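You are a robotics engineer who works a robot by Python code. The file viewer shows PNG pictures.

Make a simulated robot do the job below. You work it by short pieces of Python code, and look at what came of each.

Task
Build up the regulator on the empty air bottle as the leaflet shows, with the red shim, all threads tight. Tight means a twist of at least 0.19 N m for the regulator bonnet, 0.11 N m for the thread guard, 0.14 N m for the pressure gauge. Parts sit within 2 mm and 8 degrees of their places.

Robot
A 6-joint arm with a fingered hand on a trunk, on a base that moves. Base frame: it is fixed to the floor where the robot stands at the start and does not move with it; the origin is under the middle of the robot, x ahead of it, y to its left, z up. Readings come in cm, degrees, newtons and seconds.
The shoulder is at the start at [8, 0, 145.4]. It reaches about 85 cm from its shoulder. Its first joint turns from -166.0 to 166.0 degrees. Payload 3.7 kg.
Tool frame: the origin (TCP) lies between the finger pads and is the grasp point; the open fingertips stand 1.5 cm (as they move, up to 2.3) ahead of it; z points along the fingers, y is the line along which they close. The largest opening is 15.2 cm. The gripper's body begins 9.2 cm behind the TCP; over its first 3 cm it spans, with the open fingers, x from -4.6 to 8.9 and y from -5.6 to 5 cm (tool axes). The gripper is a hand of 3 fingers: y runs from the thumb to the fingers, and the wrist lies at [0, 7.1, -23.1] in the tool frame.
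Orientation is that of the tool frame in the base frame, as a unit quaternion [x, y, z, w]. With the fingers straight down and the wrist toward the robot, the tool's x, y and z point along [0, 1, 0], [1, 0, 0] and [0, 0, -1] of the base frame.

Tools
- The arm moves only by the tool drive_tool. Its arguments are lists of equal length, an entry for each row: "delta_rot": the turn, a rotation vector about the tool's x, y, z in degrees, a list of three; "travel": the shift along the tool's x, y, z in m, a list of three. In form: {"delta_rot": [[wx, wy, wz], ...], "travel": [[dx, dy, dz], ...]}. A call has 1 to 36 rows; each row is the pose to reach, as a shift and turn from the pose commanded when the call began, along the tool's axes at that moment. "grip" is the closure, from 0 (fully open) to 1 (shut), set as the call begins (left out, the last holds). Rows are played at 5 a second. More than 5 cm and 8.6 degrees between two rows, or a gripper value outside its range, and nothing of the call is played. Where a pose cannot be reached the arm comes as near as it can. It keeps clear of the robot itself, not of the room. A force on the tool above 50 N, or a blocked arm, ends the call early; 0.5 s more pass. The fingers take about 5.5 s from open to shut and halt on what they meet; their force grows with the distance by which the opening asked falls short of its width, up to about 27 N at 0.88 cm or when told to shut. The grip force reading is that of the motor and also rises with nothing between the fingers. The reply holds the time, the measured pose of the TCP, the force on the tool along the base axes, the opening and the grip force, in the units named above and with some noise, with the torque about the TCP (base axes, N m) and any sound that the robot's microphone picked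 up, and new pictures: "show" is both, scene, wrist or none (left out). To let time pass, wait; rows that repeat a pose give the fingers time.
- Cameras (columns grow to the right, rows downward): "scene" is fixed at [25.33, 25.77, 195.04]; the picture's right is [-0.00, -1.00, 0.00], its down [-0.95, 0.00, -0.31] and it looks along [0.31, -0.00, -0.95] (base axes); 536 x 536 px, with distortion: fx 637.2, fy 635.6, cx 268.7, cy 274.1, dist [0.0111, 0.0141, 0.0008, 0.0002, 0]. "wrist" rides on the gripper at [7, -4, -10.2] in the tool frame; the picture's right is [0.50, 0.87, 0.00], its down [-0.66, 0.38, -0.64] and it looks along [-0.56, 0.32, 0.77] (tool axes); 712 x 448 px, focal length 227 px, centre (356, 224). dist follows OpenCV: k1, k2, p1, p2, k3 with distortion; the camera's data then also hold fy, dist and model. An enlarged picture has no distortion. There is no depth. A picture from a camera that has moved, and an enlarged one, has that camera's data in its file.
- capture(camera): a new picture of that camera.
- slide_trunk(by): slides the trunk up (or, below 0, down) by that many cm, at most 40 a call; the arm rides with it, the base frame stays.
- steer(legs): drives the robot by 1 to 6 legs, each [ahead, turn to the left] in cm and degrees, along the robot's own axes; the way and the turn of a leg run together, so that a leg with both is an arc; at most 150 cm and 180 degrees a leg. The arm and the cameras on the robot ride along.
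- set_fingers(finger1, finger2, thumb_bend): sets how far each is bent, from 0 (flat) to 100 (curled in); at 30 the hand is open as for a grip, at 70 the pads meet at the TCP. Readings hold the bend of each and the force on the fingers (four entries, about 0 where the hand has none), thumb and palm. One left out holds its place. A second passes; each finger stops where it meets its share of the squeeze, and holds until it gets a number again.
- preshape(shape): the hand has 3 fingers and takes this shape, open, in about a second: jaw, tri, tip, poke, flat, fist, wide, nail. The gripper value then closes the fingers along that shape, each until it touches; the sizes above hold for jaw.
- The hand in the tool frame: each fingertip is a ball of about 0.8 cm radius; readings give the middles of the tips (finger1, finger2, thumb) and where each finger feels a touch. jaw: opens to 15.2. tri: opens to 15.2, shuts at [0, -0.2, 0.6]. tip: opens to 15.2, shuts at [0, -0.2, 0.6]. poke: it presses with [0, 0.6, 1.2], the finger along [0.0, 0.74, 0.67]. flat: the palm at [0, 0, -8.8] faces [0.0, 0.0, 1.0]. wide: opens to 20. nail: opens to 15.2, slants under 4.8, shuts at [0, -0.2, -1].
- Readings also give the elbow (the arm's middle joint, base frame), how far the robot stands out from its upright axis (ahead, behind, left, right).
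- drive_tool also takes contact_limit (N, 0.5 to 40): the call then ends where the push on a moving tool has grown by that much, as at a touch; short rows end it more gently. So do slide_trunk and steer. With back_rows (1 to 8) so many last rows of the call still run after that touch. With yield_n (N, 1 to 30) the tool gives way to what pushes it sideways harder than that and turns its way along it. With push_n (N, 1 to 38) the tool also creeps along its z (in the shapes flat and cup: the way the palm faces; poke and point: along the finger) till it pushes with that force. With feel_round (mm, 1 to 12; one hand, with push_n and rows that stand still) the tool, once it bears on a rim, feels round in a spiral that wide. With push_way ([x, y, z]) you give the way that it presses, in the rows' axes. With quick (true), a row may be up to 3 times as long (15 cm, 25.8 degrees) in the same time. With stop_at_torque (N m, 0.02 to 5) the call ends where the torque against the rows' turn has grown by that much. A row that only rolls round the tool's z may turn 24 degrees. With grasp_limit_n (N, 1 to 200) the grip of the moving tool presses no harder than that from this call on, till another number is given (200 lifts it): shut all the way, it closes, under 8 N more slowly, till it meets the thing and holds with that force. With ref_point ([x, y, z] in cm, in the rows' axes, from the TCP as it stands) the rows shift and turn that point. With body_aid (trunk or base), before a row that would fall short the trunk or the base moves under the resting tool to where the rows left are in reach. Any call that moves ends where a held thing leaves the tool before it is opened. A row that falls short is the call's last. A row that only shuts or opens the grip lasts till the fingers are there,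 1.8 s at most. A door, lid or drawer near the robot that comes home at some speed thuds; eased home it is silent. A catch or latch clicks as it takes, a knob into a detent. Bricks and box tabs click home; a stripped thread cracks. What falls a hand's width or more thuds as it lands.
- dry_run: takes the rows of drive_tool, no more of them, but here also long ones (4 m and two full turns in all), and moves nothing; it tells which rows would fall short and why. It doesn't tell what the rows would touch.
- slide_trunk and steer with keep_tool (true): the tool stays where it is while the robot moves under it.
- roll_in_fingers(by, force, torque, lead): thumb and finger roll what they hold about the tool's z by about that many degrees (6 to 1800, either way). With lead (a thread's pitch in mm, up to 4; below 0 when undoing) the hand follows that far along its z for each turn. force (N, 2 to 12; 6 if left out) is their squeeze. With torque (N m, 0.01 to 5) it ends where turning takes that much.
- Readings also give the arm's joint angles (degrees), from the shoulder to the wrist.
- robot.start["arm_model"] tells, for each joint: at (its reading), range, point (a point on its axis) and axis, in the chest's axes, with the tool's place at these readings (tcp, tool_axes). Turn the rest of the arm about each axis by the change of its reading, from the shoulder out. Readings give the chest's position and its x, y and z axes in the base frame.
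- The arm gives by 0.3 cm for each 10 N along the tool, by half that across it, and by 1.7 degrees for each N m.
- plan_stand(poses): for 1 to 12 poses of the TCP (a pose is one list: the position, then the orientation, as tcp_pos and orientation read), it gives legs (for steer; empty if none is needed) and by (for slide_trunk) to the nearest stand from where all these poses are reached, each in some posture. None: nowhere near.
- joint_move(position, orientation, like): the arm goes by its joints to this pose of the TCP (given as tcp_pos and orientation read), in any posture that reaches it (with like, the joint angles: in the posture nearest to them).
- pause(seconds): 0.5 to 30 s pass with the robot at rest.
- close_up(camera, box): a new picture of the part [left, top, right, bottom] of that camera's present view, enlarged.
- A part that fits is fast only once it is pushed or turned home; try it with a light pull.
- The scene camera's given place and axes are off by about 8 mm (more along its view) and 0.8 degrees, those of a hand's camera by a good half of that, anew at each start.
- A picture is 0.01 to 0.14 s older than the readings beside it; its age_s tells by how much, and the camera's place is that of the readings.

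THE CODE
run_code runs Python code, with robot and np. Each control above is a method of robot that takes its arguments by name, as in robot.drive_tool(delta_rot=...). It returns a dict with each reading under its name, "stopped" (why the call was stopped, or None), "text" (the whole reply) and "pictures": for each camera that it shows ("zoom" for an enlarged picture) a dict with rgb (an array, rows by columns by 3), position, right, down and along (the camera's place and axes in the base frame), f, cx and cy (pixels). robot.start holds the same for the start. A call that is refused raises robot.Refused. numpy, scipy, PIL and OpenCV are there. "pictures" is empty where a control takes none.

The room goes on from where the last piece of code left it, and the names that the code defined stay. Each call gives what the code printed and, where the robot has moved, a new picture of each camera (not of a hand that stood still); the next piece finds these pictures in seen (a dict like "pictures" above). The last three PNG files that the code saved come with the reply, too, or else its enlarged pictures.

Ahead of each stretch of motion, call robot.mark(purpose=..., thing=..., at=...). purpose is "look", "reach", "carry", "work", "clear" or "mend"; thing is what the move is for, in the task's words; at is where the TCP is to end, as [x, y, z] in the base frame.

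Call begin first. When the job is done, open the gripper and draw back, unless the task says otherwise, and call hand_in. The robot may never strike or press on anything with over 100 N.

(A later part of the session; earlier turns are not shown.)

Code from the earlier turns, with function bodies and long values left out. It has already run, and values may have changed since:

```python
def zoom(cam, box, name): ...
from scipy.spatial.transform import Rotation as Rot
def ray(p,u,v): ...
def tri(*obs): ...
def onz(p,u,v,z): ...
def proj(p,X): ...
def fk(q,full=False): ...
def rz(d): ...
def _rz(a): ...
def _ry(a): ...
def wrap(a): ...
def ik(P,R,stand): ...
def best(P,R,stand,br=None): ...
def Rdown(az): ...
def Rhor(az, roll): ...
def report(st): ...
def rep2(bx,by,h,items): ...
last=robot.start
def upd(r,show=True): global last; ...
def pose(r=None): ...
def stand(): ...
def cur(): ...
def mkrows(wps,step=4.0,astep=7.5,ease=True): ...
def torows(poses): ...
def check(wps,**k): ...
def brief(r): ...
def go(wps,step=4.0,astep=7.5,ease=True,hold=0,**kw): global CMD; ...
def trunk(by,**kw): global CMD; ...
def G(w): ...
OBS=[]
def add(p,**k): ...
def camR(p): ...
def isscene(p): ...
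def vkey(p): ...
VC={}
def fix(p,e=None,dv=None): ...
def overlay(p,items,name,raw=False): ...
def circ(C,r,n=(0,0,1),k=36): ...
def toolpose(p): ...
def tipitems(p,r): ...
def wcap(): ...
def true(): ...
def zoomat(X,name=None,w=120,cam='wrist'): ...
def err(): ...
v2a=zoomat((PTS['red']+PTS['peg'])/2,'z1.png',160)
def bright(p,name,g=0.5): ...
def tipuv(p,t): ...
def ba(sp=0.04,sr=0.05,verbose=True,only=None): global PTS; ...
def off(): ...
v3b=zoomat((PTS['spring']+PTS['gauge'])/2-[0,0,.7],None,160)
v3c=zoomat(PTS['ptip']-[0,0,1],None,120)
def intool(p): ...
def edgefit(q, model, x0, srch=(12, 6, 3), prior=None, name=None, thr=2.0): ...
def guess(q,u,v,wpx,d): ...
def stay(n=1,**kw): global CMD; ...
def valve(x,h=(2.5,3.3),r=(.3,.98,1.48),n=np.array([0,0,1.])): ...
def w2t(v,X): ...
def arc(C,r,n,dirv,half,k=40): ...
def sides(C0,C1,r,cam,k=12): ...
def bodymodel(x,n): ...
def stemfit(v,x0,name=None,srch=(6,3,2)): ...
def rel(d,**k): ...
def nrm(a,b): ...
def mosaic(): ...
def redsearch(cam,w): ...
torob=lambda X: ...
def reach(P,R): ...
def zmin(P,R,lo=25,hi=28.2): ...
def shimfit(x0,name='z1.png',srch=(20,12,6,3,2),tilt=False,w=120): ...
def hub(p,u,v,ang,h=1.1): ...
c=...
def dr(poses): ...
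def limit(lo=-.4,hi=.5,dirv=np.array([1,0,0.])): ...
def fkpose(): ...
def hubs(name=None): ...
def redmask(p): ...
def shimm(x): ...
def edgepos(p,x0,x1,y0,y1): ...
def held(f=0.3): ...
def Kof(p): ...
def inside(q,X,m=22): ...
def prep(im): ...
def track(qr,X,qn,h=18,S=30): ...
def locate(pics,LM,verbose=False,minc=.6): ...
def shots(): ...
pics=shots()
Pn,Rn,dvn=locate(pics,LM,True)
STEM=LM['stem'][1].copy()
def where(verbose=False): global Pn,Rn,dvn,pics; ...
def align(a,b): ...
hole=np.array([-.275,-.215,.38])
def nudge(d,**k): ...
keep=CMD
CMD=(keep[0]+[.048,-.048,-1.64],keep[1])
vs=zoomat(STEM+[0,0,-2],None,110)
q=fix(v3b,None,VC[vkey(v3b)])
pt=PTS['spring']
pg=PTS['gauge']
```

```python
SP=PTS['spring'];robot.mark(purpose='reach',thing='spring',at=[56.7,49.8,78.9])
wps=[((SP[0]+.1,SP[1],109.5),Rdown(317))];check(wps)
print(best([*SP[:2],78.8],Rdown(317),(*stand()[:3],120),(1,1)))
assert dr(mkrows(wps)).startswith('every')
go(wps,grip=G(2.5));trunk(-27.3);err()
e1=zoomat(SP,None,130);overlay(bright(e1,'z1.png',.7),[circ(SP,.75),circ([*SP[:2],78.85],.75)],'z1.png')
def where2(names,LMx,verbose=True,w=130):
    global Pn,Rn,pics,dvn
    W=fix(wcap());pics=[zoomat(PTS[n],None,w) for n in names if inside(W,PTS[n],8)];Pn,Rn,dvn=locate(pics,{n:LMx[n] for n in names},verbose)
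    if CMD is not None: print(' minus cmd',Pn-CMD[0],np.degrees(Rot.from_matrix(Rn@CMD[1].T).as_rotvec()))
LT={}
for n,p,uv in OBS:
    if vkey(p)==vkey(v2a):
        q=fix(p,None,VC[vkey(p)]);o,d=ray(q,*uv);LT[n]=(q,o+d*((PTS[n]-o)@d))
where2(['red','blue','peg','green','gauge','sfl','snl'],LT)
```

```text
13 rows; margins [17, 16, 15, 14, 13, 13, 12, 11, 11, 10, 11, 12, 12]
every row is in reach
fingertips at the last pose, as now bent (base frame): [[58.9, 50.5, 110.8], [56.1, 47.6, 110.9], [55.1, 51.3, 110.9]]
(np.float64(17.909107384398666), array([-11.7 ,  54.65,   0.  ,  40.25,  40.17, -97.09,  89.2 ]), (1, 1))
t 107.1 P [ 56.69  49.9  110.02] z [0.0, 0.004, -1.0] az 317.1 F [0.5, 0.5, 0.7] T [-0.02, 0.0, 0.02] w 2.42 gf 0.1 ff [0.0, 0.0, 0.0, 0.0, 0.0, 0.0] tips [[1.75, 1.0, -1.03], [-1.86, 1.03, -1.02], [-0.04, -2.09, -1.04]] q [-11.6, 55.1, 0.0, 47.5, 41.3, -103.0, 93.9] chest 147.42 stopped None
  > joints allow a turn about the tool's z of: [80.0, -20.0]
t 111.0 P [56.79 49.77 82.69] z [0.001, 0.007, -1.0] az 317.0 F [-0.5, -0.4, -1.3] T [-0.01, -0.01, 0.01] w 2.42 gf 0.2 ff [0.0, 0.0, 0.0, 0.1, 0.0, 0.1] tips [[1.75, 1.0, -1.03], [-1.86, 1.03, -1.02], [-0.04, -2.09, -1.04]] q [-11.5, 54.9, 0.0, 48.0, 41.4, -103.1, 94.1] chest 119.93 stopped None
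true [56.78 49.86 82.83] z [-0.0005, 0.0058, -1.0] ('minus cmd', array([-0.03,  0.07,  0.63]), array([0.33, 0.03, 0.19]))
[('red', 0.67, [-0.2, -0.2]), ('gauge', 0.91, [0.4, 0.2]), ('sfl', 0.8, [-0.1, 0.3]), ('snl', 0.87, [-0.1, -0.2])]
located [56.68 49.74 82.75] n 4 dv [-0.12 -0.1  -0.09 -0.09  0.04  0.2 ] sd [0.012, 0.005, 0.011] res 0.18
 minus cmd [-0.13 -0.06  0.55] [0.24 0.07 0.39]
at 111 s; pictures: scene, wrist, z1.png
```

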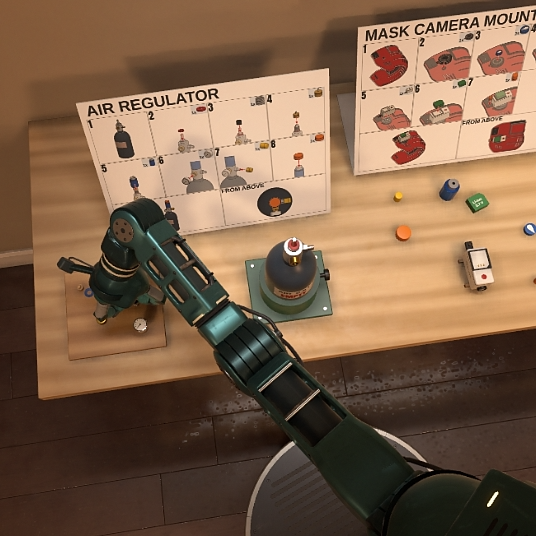

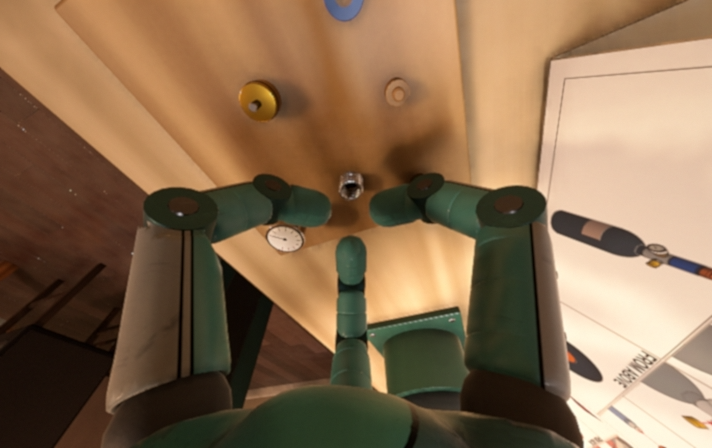

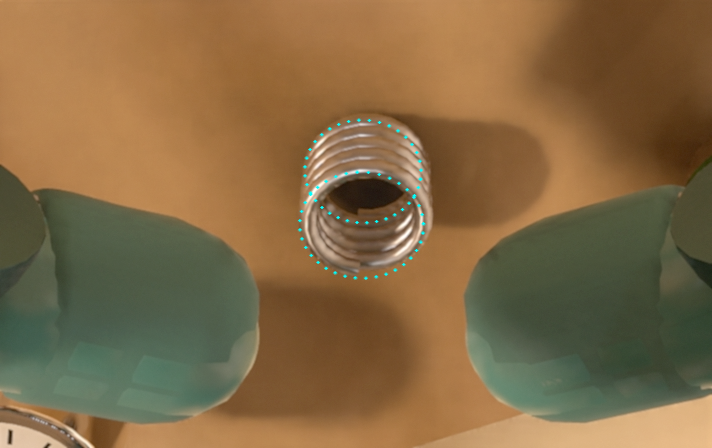

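```python
def to(P,**k):
    global CMD
    c0=CMD;z0=last['tcp_pos'];d=np.array(P,float)-Pn
    r=go([(CMD[0]+d,CMD[1])],**k)
    if CMD is None:
        f=np.clip(((np.array(r['tcp_pos'])+true()[0])/2-Pn)@d/(d@d),0,1);CMD=(c0[0]+f*d,c0[1]);print('fraction',f)
    return r
to([SP[0],SP[1],78.8],step=.5,contact_limit=3);err()
stay(2,grip=1,grasp_limit_n=4)
P,R=true();v=zoomat(P+R@[0,0,-.7],None,120);bright(v,'z1.png',.6);
```

```text
t 113.4 P [56.88 49.84 78.69] z [0.001, 0.007, -1.0] az 317.0 F [-1.0, 0.1, 1.4] T [0.01, 0.03, 0.03] w 2.42 gf 0.1 ff [0.0, 0.3, 0.0, 0.0, 0.3, 0.0] tips [[1.75, 1.0, -1.03], [-1.86, 1.03, -1.02], [-0.04, -2.09, -1.04]] q [-11.5, 55.1, 0.0, 39.0, 40.4, -96.4, 88.2] chest 119.93 stopped None
  > joints allow a turn about the tool's z of: [80.0, -10.0]
true [56.86 49.84 78.74] z [0.0005, 0.0074, -1.0] ('minus cmd', array([ 0.03, -0.01,  0.49]), array([ 0.42, -0.03,  0.28]))
t 114.5 P [56.88 49.84 78.64] z [0.001, 0.007, -1.0] az 317.2 F [0.0, -1.0, -0.4] T [-0.02, 0.04, -0.02] w 1.46 gf 3.8 ff [2.1, 2.8, 0.0, 0.1, 2.9, 0.0] tips [[1.2, 0.71, -1.05], [-1.33, 0.7, -1.15], [-0.04, -1.55, -0.97]] q [-11.5, 55.0, 0.0, 39.0, 40.3, -96.4, 88.2] chest 119.92 stopped None
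  > mean force: [-0.14, 0.19, 0.53]
  > touch: [[0.62, 0.29, -1.09], [-0.79, 0.31, -1.06], [-0.11, -0.91, -0.97]]
  > joints allow a turn about the tool's z of: [80.0, -10.0]
at 115 s; pictures: scene, wrist, z1.png
```

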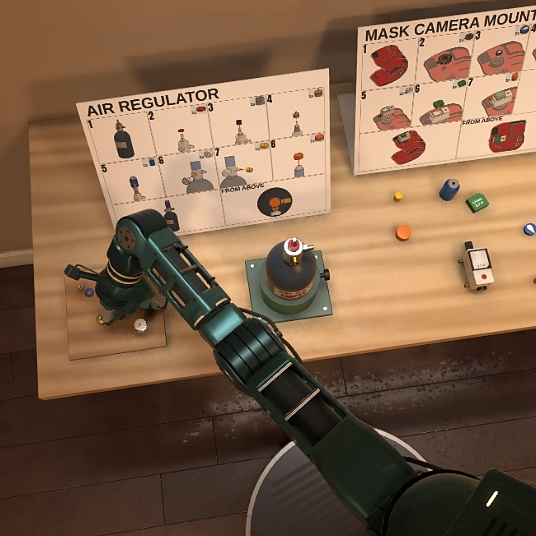

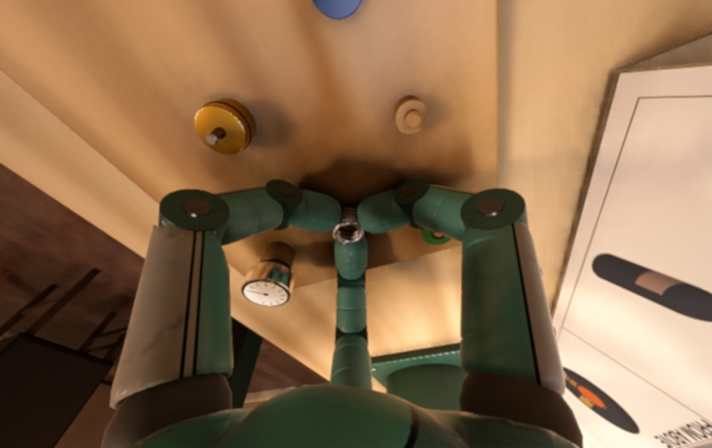

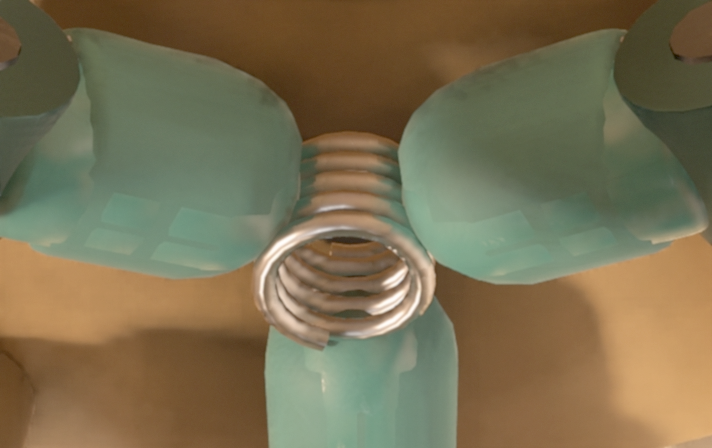

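```python
gz=zoomat(PTS['gauge']-[0,0,1],'z2.png',120)
robot.mark(purpose='carry',thing='spring',at=[60.2,21.1,102.3])
TC=[last['touch']]
trunk(27.5);assert held(1);TC.append(last['touch'])
OFFB=np.array([-.2,-.08,.28]) # true minus commanded over the bottle
def centre(TC):
    T=np.mean(TC,0);A_=2*(T[1:,:2]-T[0,:2]);b=(T[1:,:2]**2).sum(1)-(T[0,:2]**2).sum();c=np.linalg.solve(A_,b);return c,np.linalg.norm(T[0,:2]-c),T[:,2]
c=centre(TC);print(c)
wps=[(STEM-Rdown(232)@[*c[0],0]+[0,0,1.0]-OFFB,Rdown(232))]
wps=[(wps[0][0]+[-.3,3,1.0],Rdown(238))]+wps
assert dr(mkrows(wps,step=3)).startswith('every')
go(wps,step=3,astep=6.5,hold=1);assert held(1);TC.append(last['touch']);c=centre(TC);print(c)
where();mouth=np.array([*c[0],-.1]);print('mouth minus stem',Pn+Rn@mouth-STEM)
P,R=true();v=zoomat(P+R@[0,0,0],None,130)
print(edgefit(intool(v),lambda x:[circ(x,.8,k=50)],[*c[0],-1.42],srch=(6,3,2),name='z1.png'))
```

```text
t 115.9 P [57.02 49.86 82.7 ] z [0.0, 0.009, -1.0] az 317.2 F [0.3, 1.3, -1.2] T [-0.03, 0.0, 0.02] w 0.86 gf 4.5 ff [0.0, 0.0, 0.0, 0.0, 0.0, 0.1] tips [[0.9, 0.47, -1.22], [-0.97, 0.5, -1.22], [-0.04, -1.08, -1.09]] q [-11.5, 55.0, 0.0, 40.3, 40.5, -97.3, 89.0] chest 123.7 stopped the held thing left the tool; the commanded pose is now the measured one
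  > stopped: the held thing left the tool; the commanded pose is now the measured one
Traceback (most recent call last):
  File "code66", line 4, in <module>
    trunk(27.5);assert held(1);TC.append(last['touch'])
                       ~~~~^^^
AssertionError
at 116 s; pictures: scene, wrist, z2.png
```

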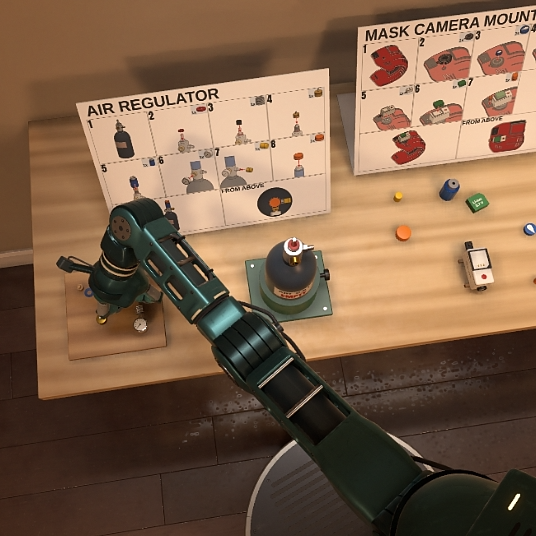

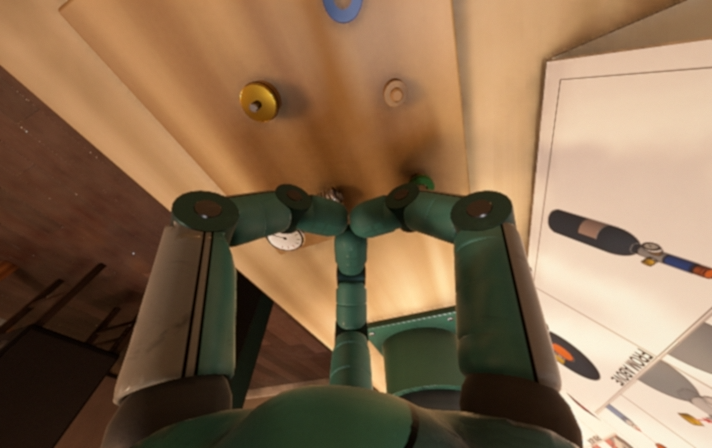

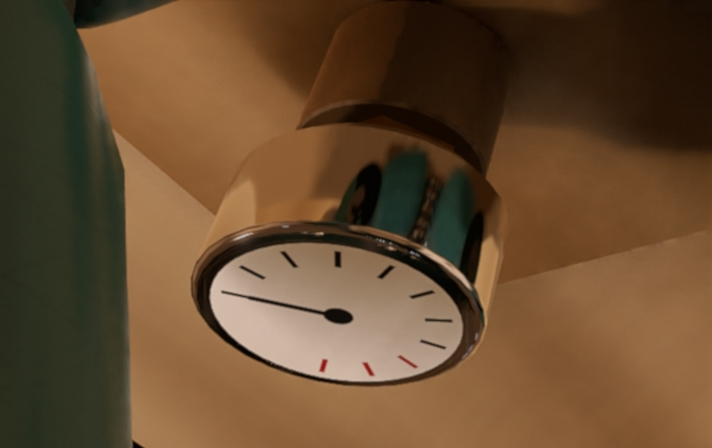

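```python
s=zoom('scene',[105,280,175,350],'z1.png');bright(s,'z1.png',.6)
v=zoom('wrist',[290,160,390,223],'z2.png');bright(v,'z2.png',.6);
```

```text
at 116 s; pictures: z1.png, z2.png
```

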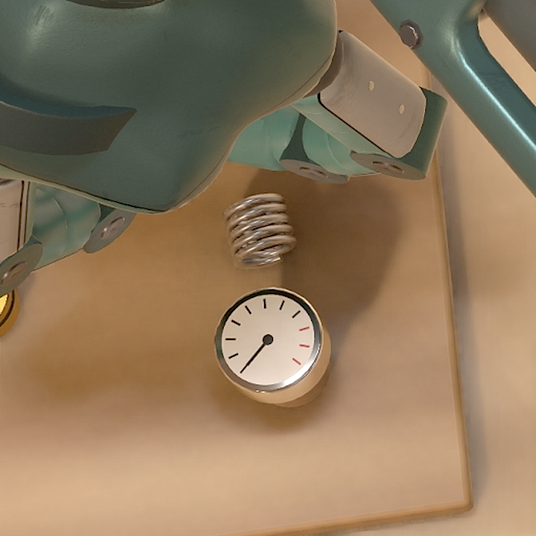

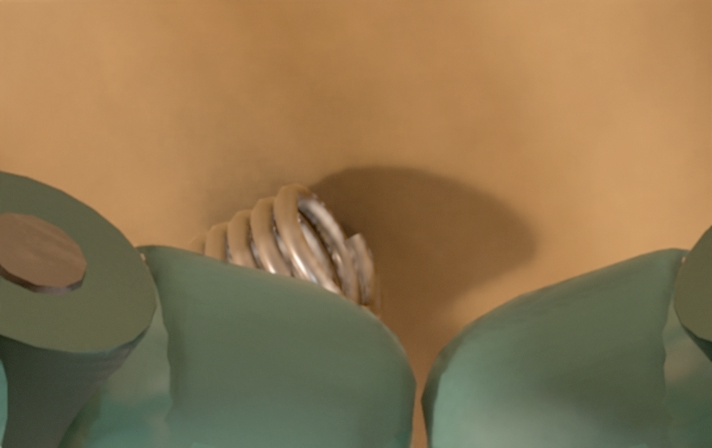

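```python
robot.mark(purpose='mend',thing='spring',at=[55,49.3,79])
stay(2,grip=G(3.0));err()
s=zoom('scene',[105,280,175,350],'z1.png');bright(s,'z1.png',.6)
v=zoom('wrist',[280,160,390,229],'z2.png');bright(v,'z2.png',.6);
where2(['red','blue','peg','green','gauge','sfl','snl'],LT)
```

```text
t 117.3 P [56.97 49.82 82.73] z [0.001, 0.007, -1.0] az 317.1 F [-0.2, -0.1, 0.4] T [-0.03, -0.03, 0.03] w 2.85 gf 0.0 ff [0.1, 0.0, 0.0, 0.0, 0.0, 0.0] tips [[2.02, 1.15, -1.03], [-2.0, 1.13, -0.97], [0.03, -2.25, -0.91]] q [-11.5, 55.0, 0.0, 40.2, 40.4, -97.2, 88.9] chest 123.67 stopped None
  > mean force: [-0.18, -0.04, -0.1]
  > joints allow a turn about the tool's z of: [80.0, -10.0]
true [56.83 49.75 82.94] z [0.0003, 0.0057, -1.0] 
[('red', 0.67, [-0.2, -0.2]), ('gauge', 0.92, [0.3, 0.2]), ('sfl', 0.82, [-1.0, 0.5]), ('snl', 0.85, [0.2, -0.2])]
located [56.78 49.81 82.9 ] n 4 dv [-0.06  0.08 -0.06 -0.1   0.07  0.21] sd [0.016, 0.005, 0.012] res 0.23
at 117 s; pictures: scene, wrist, z1.png, z2.png
```

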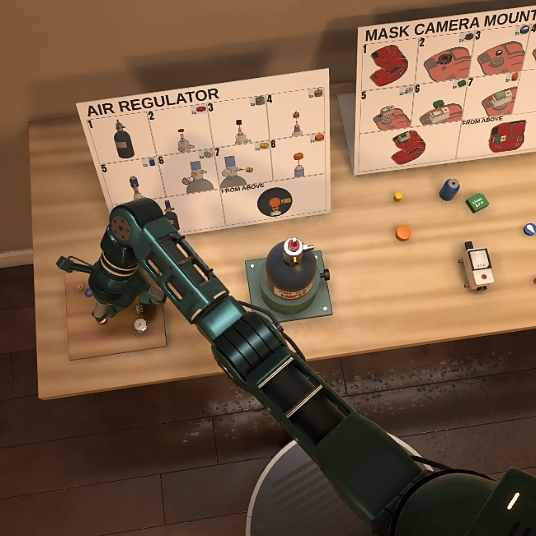

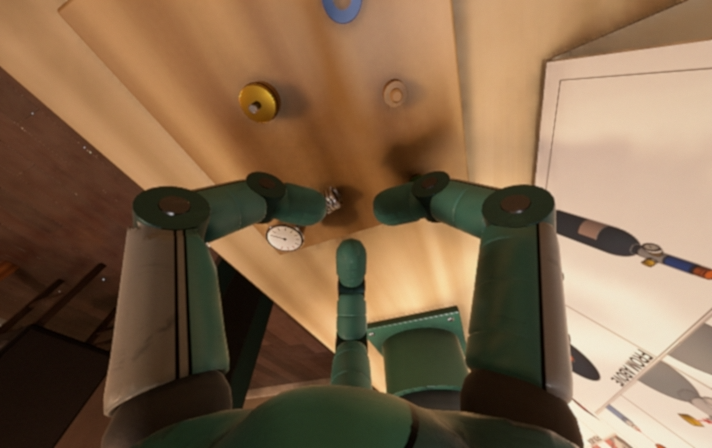

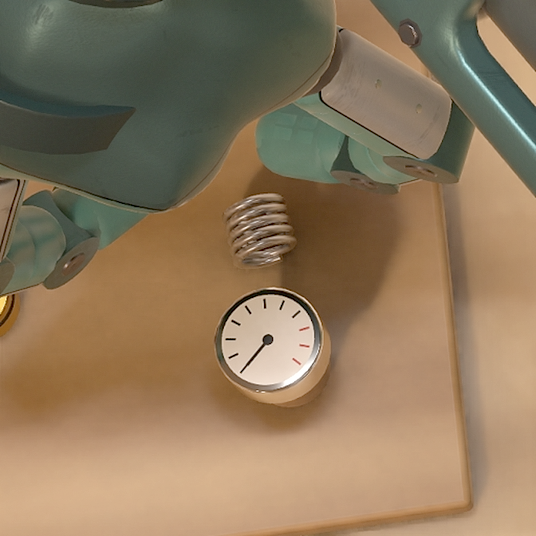

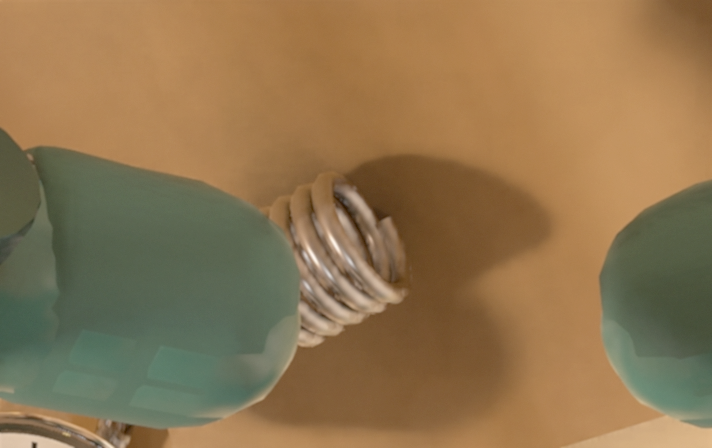

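```python
qs=fix(s);qw=fix(v,None,dvn)
print('gauge check',proj(qs,PTS['gauge']))
qs['cx']+=268-proj(qs,PTS['gauge'])[0];qs['cy']+=339.5-proj(qs,PTS['gauge'])[1]
C=onz(qs,260,230,79.6);print(C)
def springm(x,q):
    a=np.array([np.cos(np.radians(x[2])),np.sin(np.radians(x[2])),0]);c=np.array([x[0],x[1],79.6]);return [circ(c+a*.62,.75,a),circ(c-a*.62,.75,a)]+sides(c-a*.62,c+a*.62,.78,q['position'])
x=[C[0],C[1],8]
overlay(bright(qs,'z1.png',.6),springm(x,qs),'z1.png',raw=True);overlay(bright(qw,'z2.png',.6),springm(x,qw),'z2.png',raw=True)
```

```text
gauge check [268.37 339.65]
[55.12 49.05 79.6 ]
at 117 s; pictures: z1.png, z2.png
```

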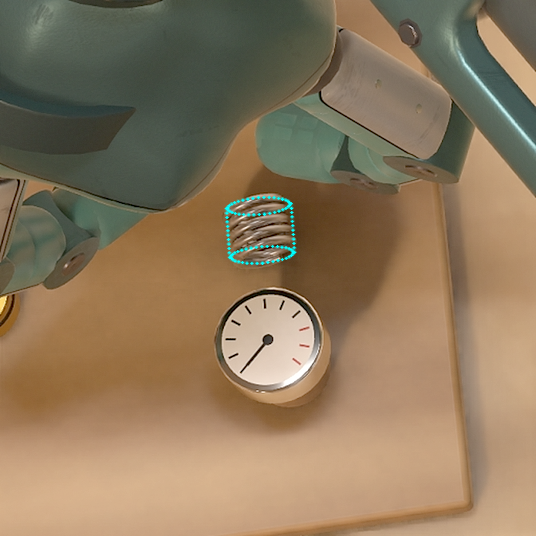

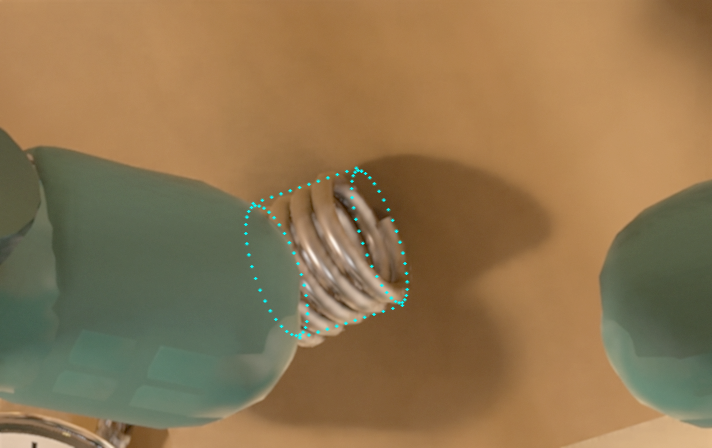

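```python
C=np.array([55.1,49.02,79.6]);ax=np.array([np.cos(np.radians(14)),np.sin(np.radians(14)),0]);ZT=78.85
CMD=(Pn.copy(),Rn.copy())
Rg=Rdown(318.5)
go([(np.array([C[0],C[1],82.3]),Rg),(np.array([C[0],C[1],78.85]),Rg)],step=.5,contact_limit=3)
where2(['red','blue','peg','green','gauge','sfl','snl'],LT)
v=zoomat(C,None,140);bright(v,'z1.png',.6);
```

```text
t 120.2 P [55.32 49.08 78.84] z [0.001, -0.002, -1.0] az 318.2 F [0.8, -0.3, 0.2] T [0.01, 0.0, 0.0] w 2.85 gf 0.1 ff [0.0, 0.0, 0.0, 0.0, 0.0, 0.0] tips [[2.02, 1.15, -1.03], [-2.0, 1.13, -0.97], [0.03, -2.25, -0.91]] q [-12.2, 50.5, 0.0, 41.2, 39.8, -95.0, 86.6] chest 123.67 stopped None
  > joints allow a turn about the tool's z of: [80.0, -10.0]
[('red', 0.75, [-0.0, -0.0]), ('gauge', 0.86, [0.1, 0.0]), ('snl', 0.79, [-0.0, 0.0])]
located [55.16 48.98 78.97] n 3 dv [-0.   -0.06 -0.06 -0.25  0.19  0.14] sd [0.011, 0.003, 0.005] res 0.03
 minus cmd [ 0.06 -0.04  0.12] [-0.22  0.07 -0.05]
at 120 s; pictures: scene, wrist, z1.png
```

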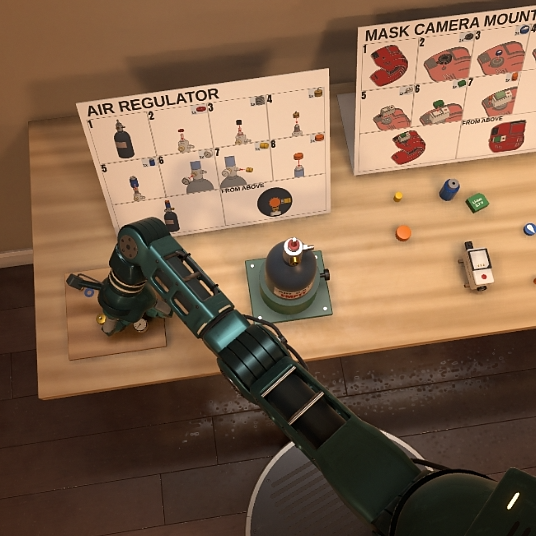

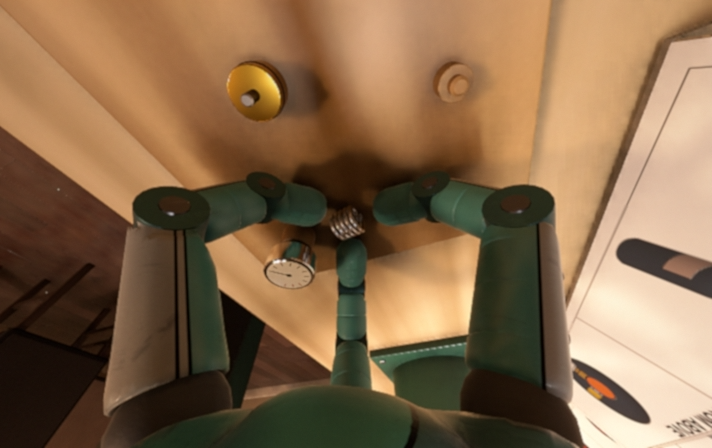

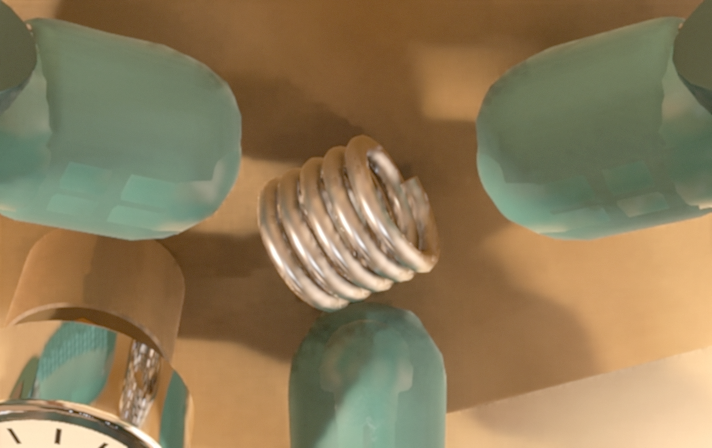

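```python
nudge([-.05,.03,-.15],step=.2,hold=5,grip=G(1.45),grasp_limit_n=3)
v=zoomat(C,None,140);bright(v,'z1.png',.6);
```

```text
t 121.7 P [55.15 49.13 78.77] z [0.001, -0.002, -1.0] az 318.2 F [-0.2, 0.2, 0.2] T [0.02, -0.01, 0.02] w 1.83 gf 2.8 ff [1.0, 1.5, 0.1, 0.0, 1.3, 0.0] tips [[1.44, 0.79, -1.09], [-1.26, 0.78, -1.13], [0.01, -1.71, -1.06]] q [-12.3, 50.4, 0.0, 40.9, 39.8, -94.6, 86.4] chest 123.67 stopped None
  > mean force: [0.08, -0.25, 0.02]
  > touch: [[0.78, 0.66, -1.29], [-0.63, 0.5, -1.06], [-0.09, -0.95, -1.07]]
  > joints allow a turn about the tool's z of: [80.0, -10.0]
at 122 s; pictures: scene, wrist, z1.png
```

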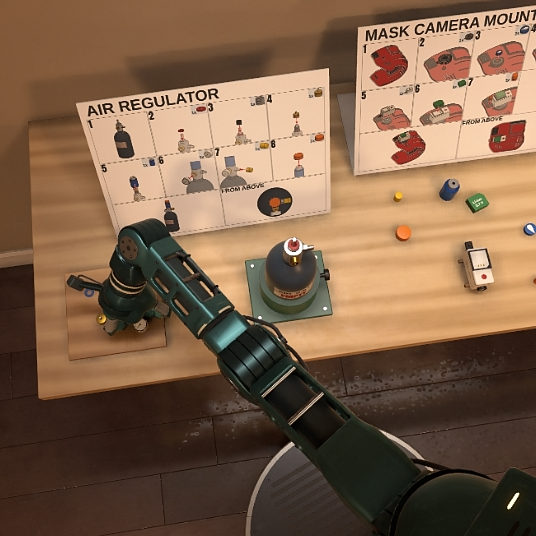

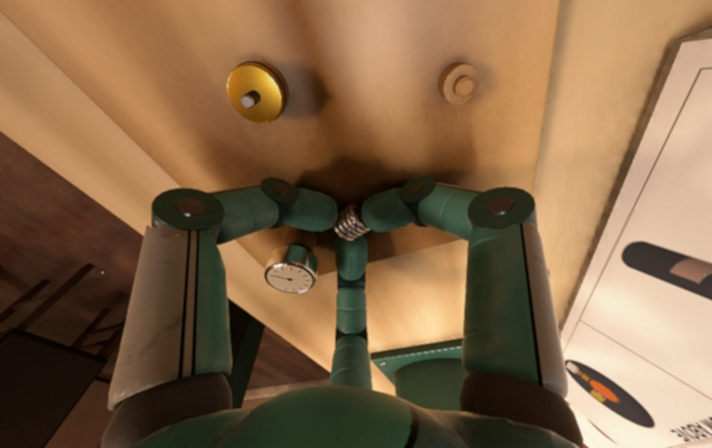

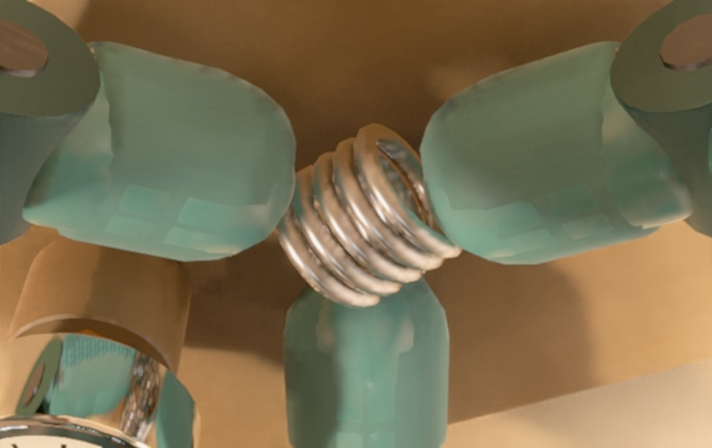

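```python
nudge(2.1*np.array([np.cos(np.radians(22)),np.sin(np.radians(22)),0])+[0,0,.03],step=.4,hold=1)
C2=C+2.3*np.array([np.cos(np.radians(22)),np.sin(np.radians(22)),0])
v=zoomat(C2,None,140);bright(v,'z1.png',.6);
```

```text
t 123.5 P [57.01 49.79 78.9 ] z [0.002, 0.001, -1.0] az 318.2 F [0.7, 0.4, -0.1] T [-0.01, -0.02, 0.03] w 1.78 gf 2.3 ff [1.1, 1.7, 0.0, 0.1, 1.4, 0.1] tips [[1.44, 0.79, -1.09], [-1.26, 0.78, -1.13], [0.01, -1.71, -1.06]] q [-11.5, 64.9, 0.0, 9.1, 40.1, -81.8, 74.7] chest 123.69 stopped None
  > touch: [[0.68, 0.7, -1.16], [-0.78, 0.49, -1.08], [-0.06, -1.03, -1.03]]
  > joints allow a turn about the tool's z of: [0.0, 0.0]
at 123 s; pictures: scene, wrist, z1.png
```

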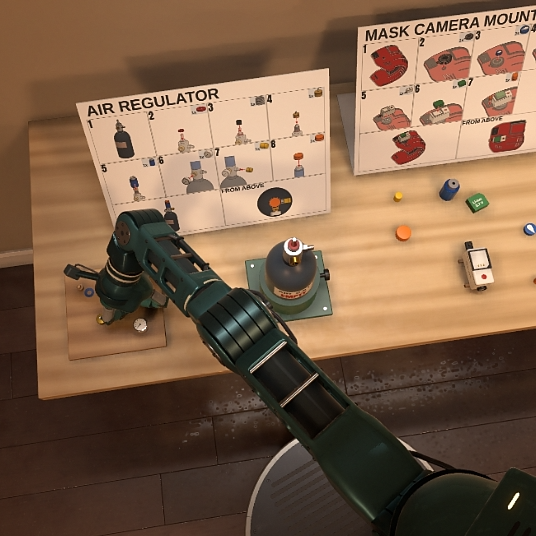

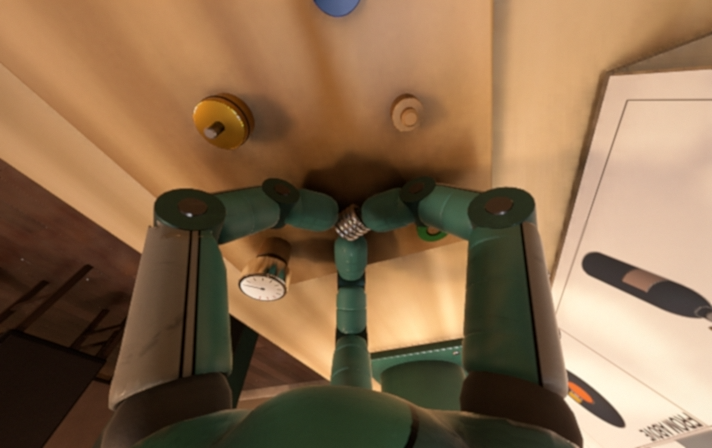

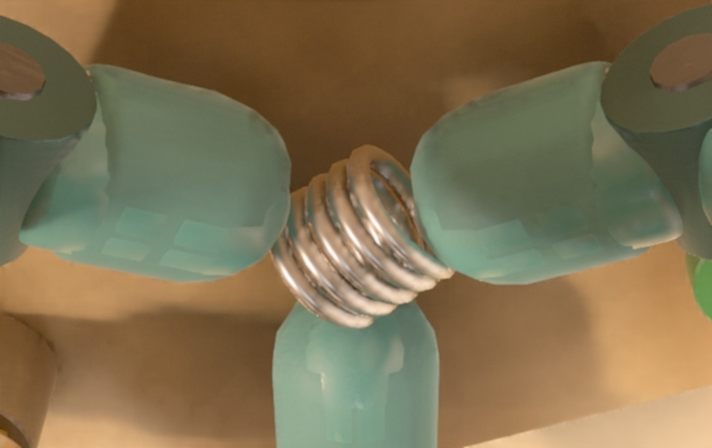

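```python
stay(1,grip=G(2.8))
nudge([-.1,-.03,.55],step=.3)
trunk(-4.5,keep_tool=True)
TN=['red','blue','peg','green','gauge','ptip','sfl','snl']
where2(TN,LT)
v=zoomat(C2,None,120);qw=fix(v,None,dvn)
def springm(x,q):
    a=np.array([np.cos(np.radians(x[2])),np.sin(np.radians(x[2])),0]);c=np.array([x[0],x[1],79.63]);return [circ(c+a*.6,.78,a),circ(c-a*.6,.78,a)]+sides(c-a*.6,c+a*.6,.8,q['position'])
print(C2);overlay(bright(qw,'z1.png',.6),springm([C2[0],C2[1],16],qw),'z1.png',raw=True)
```

```text
t 124.8 P [57.   49.79 78.88] z [0.001, -0.002, -1.0] az 318.2 F [0.5, 0.0, -0.4] T [0.0, 0.02, 0.03] w 2.78 gf 0.1 ff [0.0, 0.1, 0.0, 0.0, 0.1, 0.1] tips [[1.94, 1.06, -0.98], [-1.92, 1.08, -1.0], [-0.02, -2.19, -1.07]] q [-11.5, 64.9, 0.0, 9.2, 40.0, -81.9, 74.8] chest 123.69 stopped None
  > mean force: [0.0, 0.26, 0.04]
  > joints allow a turn about the tool's z of: [0.0, 0.0]
t 125.7 P [56.89 49.97 79.35] z [0.001, -0.002, -1.0] az 318.2 F [0.0, 0.5, -0.2] T [-0.03, -0.03, 0.0] w 2.78 gf 0.1 ff [0.0, 0.1, 0.0, 0.1, 0.1, 0.0] tips [[1.94, 1.06, -0.98], [-1.92, 1.08, -1.0], [-0.02, -2.19, -1.07]] q [-11.7, 58.9, 0.0, 24.3, 39.6, -88.8, 80.7] chest 123.61 stopped None
  > joints allow a turn about the tool's z of: [80.0, 0.0]
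t 127.0 P [56.91 50.01 79.34] z [0.001, -0.002, -1.0] az 318.2 F [0.1, -0.1, 0.0] T [0.04, -0.02, 0.03] w 2.78 gf 0.0 ff [0.0, 0.0, 0.1, 0.0, 0.1, 0.0] tips [[1.94, 1.06, -0.98], [-1.92, 1.08, -1.0], [-0.02, -2.19, -1.07]] q [-11.7, 55.9, 0.0, 40.4, 40.2, -98.9, 89.2] chest 119.19 stopped None
[('green', 0.65, [0.0, 0.1]), ('gauge', 0.91, [-0.0, -0.1]), ('sfl', 0.76, [0.0, -0.0])]
located [56.93 49.95 79.55] n 3 dv [ 0.04  0.04  0.12  0.22 -0.2  -0.13] sd [0.01, 0.005, 0.008] res 0.05
 minus cmd [0.04 0.14 0.27] [ 0.2  -0.27 -0.39]
[57.23 49.88 79.6 ]
at 127 s; pictures: scene, wrist, z1.png
```

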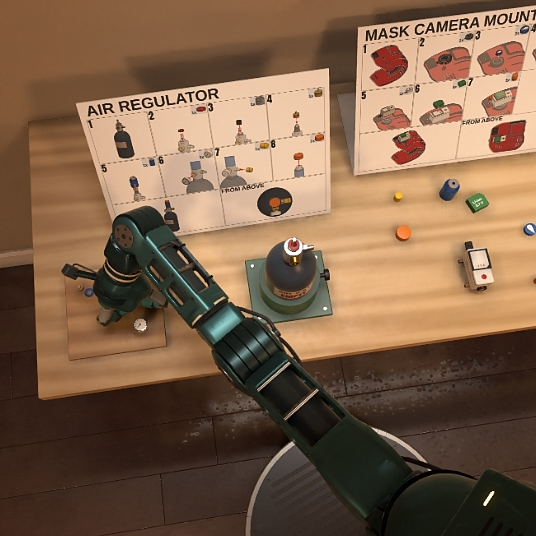

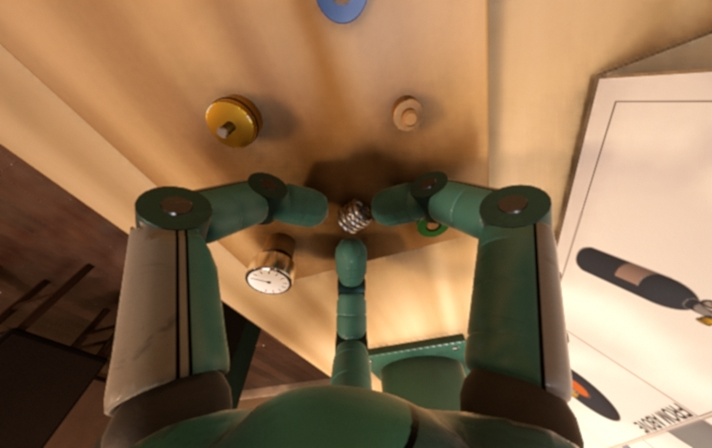

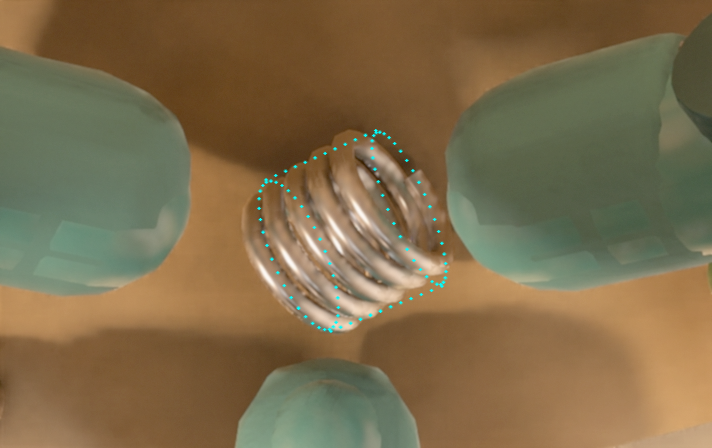

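```python
xs=[57.13,49.88,27];overlay(bright(qw,'z1.png',.6),springm(xs,qw),'z1.png',raw=True)
def fingerpts(r,shape='nail'):
    out=[]
    for ang in (30,150,-90):
        e=np.array([np.cos(np.radians(ang)),np.sin(np.radians(ang)),0])
        th,z0=(75,-1.0) if shape=='nail' else ((47 if ang>0 else 31),.58)
        a=e*r+[0,0,z0];b=a+2.5*(e*np.sin(np.radians(th))-np.array([0,0,np.cos(np.radians(th))]))
        out+=[(a+f*(b-a),.95+.3*f) for f in (0,.33,.66,1)]
    return out
OBST=dict(gauge=(PTS['gauge'],1.3),green=(PTS['green'],.9),piston=(PTS['ptip']-[0,0,.8],.95),pin=(PTS['ptip'],.2),redpeg=(PTS['red'],.7))
def clear(P,R,r,shape='nail'):
    o={}
    for n,(c,rad) in OBST.items():
        o[n]=round(min(np.hypot(max(np.linalg.norm((P+R@p-c)[:2])-rad,0),max((P+R@p-c)[2],0))-fr for p,fr in fingerpts(r,shape)),2)
    return o
def tiparc(xs,R,dirdeg,end=50):
    u=-np.array([np.cos(np.radians(dirdeg)),np.sin(np.radians(dirdeg)),0]);a=np.array([np.cos(np.radians(xs[2])),np.sin(np.radians(xs[2])),0])
    b0=np.array([xs[0],xs[1],ZT+1.5])+a*.6-u*.72;piv=b0+u*1.92-[0,0,1.5];f1=np.array([1.92,1.1,-1.0]);o=[b0-u*.25]
    for psi in np.radians(np.linspace(0,end,8)):
        o.append(piv+u*(-1.92*np.cos(psi)+1.5*np.sin(psi))+np.array([0,0,1.92*np.sin(psi)+1.5*np.cos(psi)])+u*.12-np.array([0,0,.15*psi]))
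    return [(b-R@f1,R) for b in o]
for P,R in tiparc(xs,Rn,23): print(P,clear(P,R,2.2))
```

```text
[56.46 49.84 79.34] {'gauge': np.float64(1.87), 'green': np.float64(0.7), 'piston': np.float64(0.95), 'pin': np.float64(1.5), 'redpeg': np.float64(1.59)}
[56.12 49.7  79.34] {'gauge': np.float64(1.59), 'green': np.float64(0.66), 'piston': np.float64(1.12), 'pin': np.float64(1.7), 'redpeg': np.float64(1.7)}
[55.94 49.62 79.55] {'gauge': np.float64(1.45), 'green': np.float64(0.75), 'piston': np.float64(1.32), 'pin': np.float64(1.83), 'redpeg': np.float64(1.85)}
[55.73 49.53 79.73] {'gauge': np.float64(1.29), 'green': np.float64(0.87), 'piston': np.float64(1.53), 'pin': np.float64(2.0), 'redpeg': np.float64(2.02)}
[55.49 49.43 79.88] {'gauge': np.float64(1.09), 'green': np.float64(0.99), 'piston': np.float64(1.75), 'pin': np.float64(2.19), 'redpeg': np.float64(2.2)}
[55.25 49.32 80.  ] {'gauge': np.float64(0.89), 'green': np.float64(1.12), 'piston': np.float64(1.97), 'pin': np.float64(2.4), 'redpeg': np.float64(2.39)}
[54.98 49.21 80.08] {'gauge': np.float64(0.68), 'green': np.float64(1.25), 'piston': np.float64(2.2), 'pin': np.float64(2.62), 'redpeg': np.float64(2.58)}
[54.71 49.1  80.13] {'gauge': np.float64(0.46), 'green': np.float64(1.37), 'piston': np.float64(2.42), 'pin': np.float64(2.86), 'redpeg': np.float64(2.77)}
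[54.43 48.98 80.14] {'gauge': np.float64(0.23), 'green': np.float64(1.5), 'piston': np.float64(2.64), 'pin': np.float64(3.1), 'redpeg': np.float64(2.96)}
at 127 s; pictures: z1.png
```

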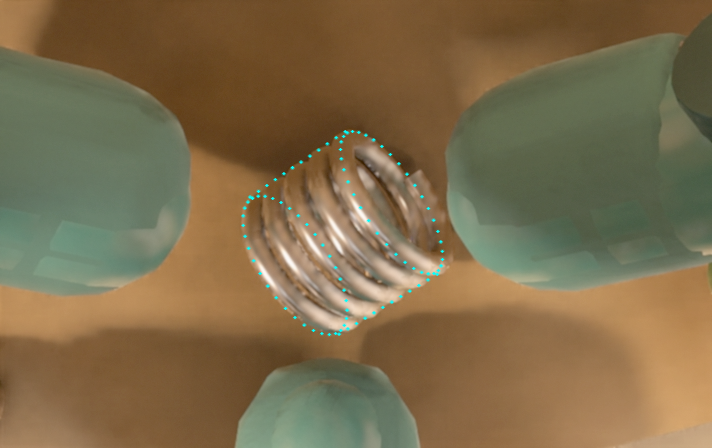

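```python
dP=CMD[0]-Pn
go([(P+dP,CMD[1]) for P,R in tiparc(xs,Rn,23,48)],step=.2,ease=False,hold=1)
stay(1)
where2(TN,LT)
v=zoomat([55.9,49.3,79.5],None,140);bright(v,'z1.png',.6)
s=zoom('scene',[105,275,175,345],'z2.png');bright(s,'z2.png',.6);
```

```text
t 130.4 P [54.41 49.01 80.03] z [0.004, 0.002, -1.0] az 318.3 F [-0.6, 0.3, 1.0] T [0.01, -0.01, -0.02] w 2.78 gf 0.1 ff [1.7, 0.1, 0.0, 0.1, 0.0, 0.0] tips [[1.94, 1.06, -0.98], [-1.92, 1.08, -1.0], [-0.02, -2.19, -1.07]] q [-12.7, 48.8, 0.0, 56.7, 41.4, -105.2, 96.0] chest 119.19 stopped None
  > touch: [[1.4, 0.65, -0.17], -, -]
  > joints allow a turn about the tool's z of: [80.0, -40.0]
t 131.0 P [54.41 48.99 80.02] z [0.003, -0.001, -1.0] az 318.3 F [0.2, 1.8, 2.1] T [0.03, -0.04, 0.01] w 2.86 gf 0.0 ff [2.2, 0.1, 0.1, 0.0, 0.0, 0.0] tips [[1.94, 1.06, -0.98], [-1.92, 1.08, -1.0], [0.01, -2.27, -1.02]] q [-12.7, 48.8, 0.0, 56.7, 41.4, -105.2, 96.0] chest 119.19 stopped None
  > mean force: [-0.18, 0.76, 2.01]
  > touch: [[1.37, 0.83, -0.25], -, -]
  > joints allow a turn about the tool's z of: [80.0, -40.0]
[('red', 0.76, [-0.0, -0.0]), ('gauge', 0.86, [0.1, 0.0]), ('snl', 0.83, [-0.0, 0.0])]
located [54.38 48.84 80.02] n 3 dv [-0.04 -0.   -0.09 -0.24  0.29  0.26] sd [0.012, 0.003, 0.005] res 0.04
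 minus cmd [-0.09 -0.03  0.14] [-0.19 -0.02 -0.02]
at 131 s; pictures: scene, wrist, z1.png, z2.png
```

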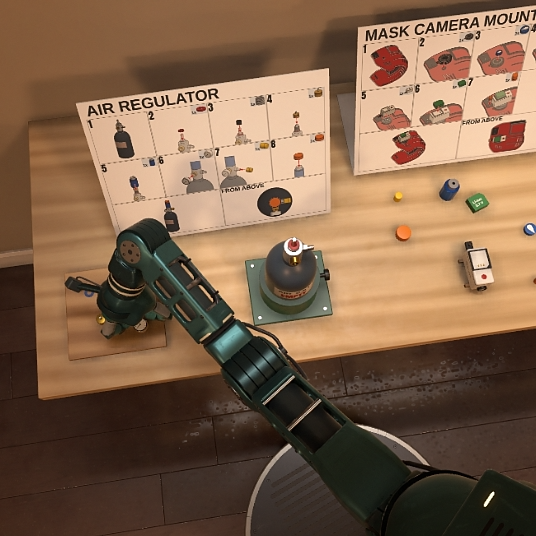

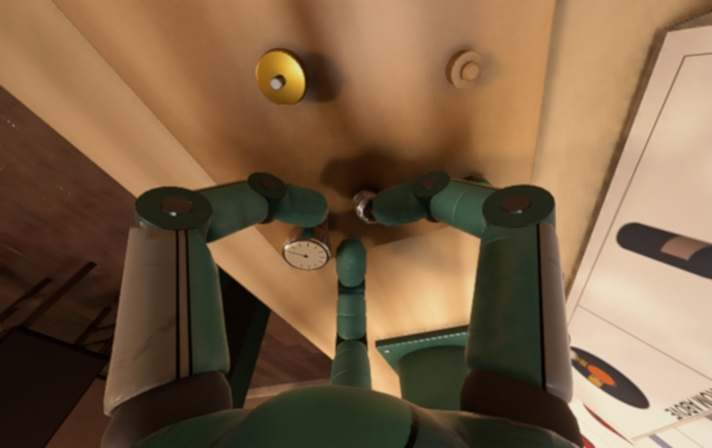

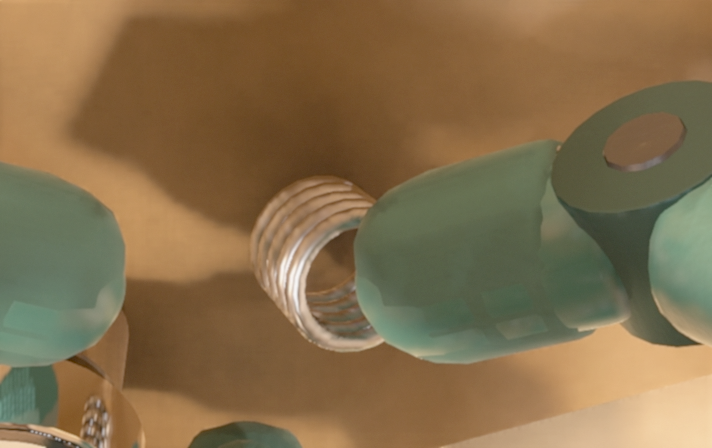

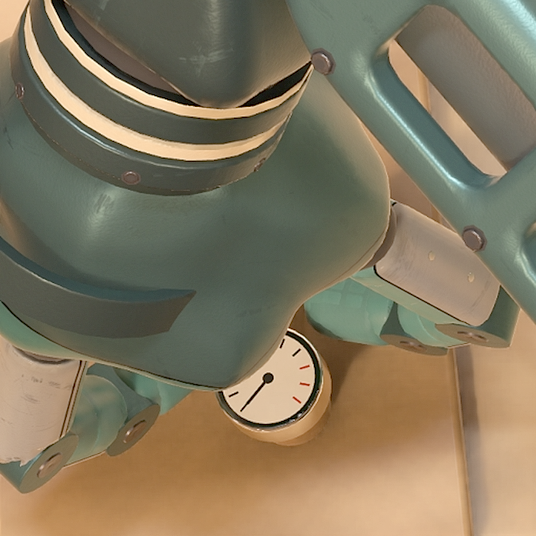

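```python
go([(CMD[0]+[0,0,.5],CMD[1]),(CMD[0]+[.9,.25,.5],CMD[1])],step=.25,ease=False,hold=1)
where2(TN,LT)
def upfit(x0,name='z1.png',srch=(14,7,3,2)):
    v=zoomat([*x0,79.5],None,120);q=fix(v,None,dvn);d=q['position']-[*x0,79.5]
    return edgefit(q,lambda x:[arc([*x,ZT+1.22],.79,[0,0,1],-d,85,30),arc([*x,ZT+.08],.79,[0,0,1],d,70,24)]+sides([*x,ZT+.2],[*x,ZT+1.1],.78,q['position']),x0,srch=srch,name=name)
xu=upfit([55.3,49.1]);print(xu,clear(np.array([*xu[0],78.75]),Rn,2.2))
```

```text
t 132.8 P [55.48 49.34 80.32] z [0.001, -0.002, -1.0] az 318.3 F [0.4, -0.2, -0.7] T [-0.03, -0.03, -0.01] w 2.88 gf 0.0 ff [0.0, 0.0, 0.0, 0.0, 0.1, 0.0] tips [[2.05, 1.1, -0.92], [-1.92, 1.08, -1.0], [0.01, -2.27, -1.02]] q [-12.2, 51.4, 0.0, 52.4, 41.2, -104.3, 94.5] chest 119.19 stopped None
  > joints allow a turn about the tool's z of: [80.0, -30.0]
[('gauge', 0.87, [-0.0, -0.0]), ('sfl', 0.69, [-0.1, 0.0]), ('snl', 0.82, [0.2, 0.0])]
located [55.38 49.16 80.49] n 3 dv [-0.16 -0.11 -0.13 -0.11  0.09  0.09] sd [0.029, 0.017, 0.031] res 0.03
 minus cmd [0.01 0.04 0.12] [-0.19  0.06 -0.12]
(array([55.19, 48.91]), 0.7019265833518844, 78) {'gauge': np.float64(0.56), 'green': np.float64(0.34), 'piston': np.float64(1.99), 'pin': np.float64(2.73), 'redpeg': np.float64(2.39)}
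at 133 s; pictures: scene, wrist, z1.png
```

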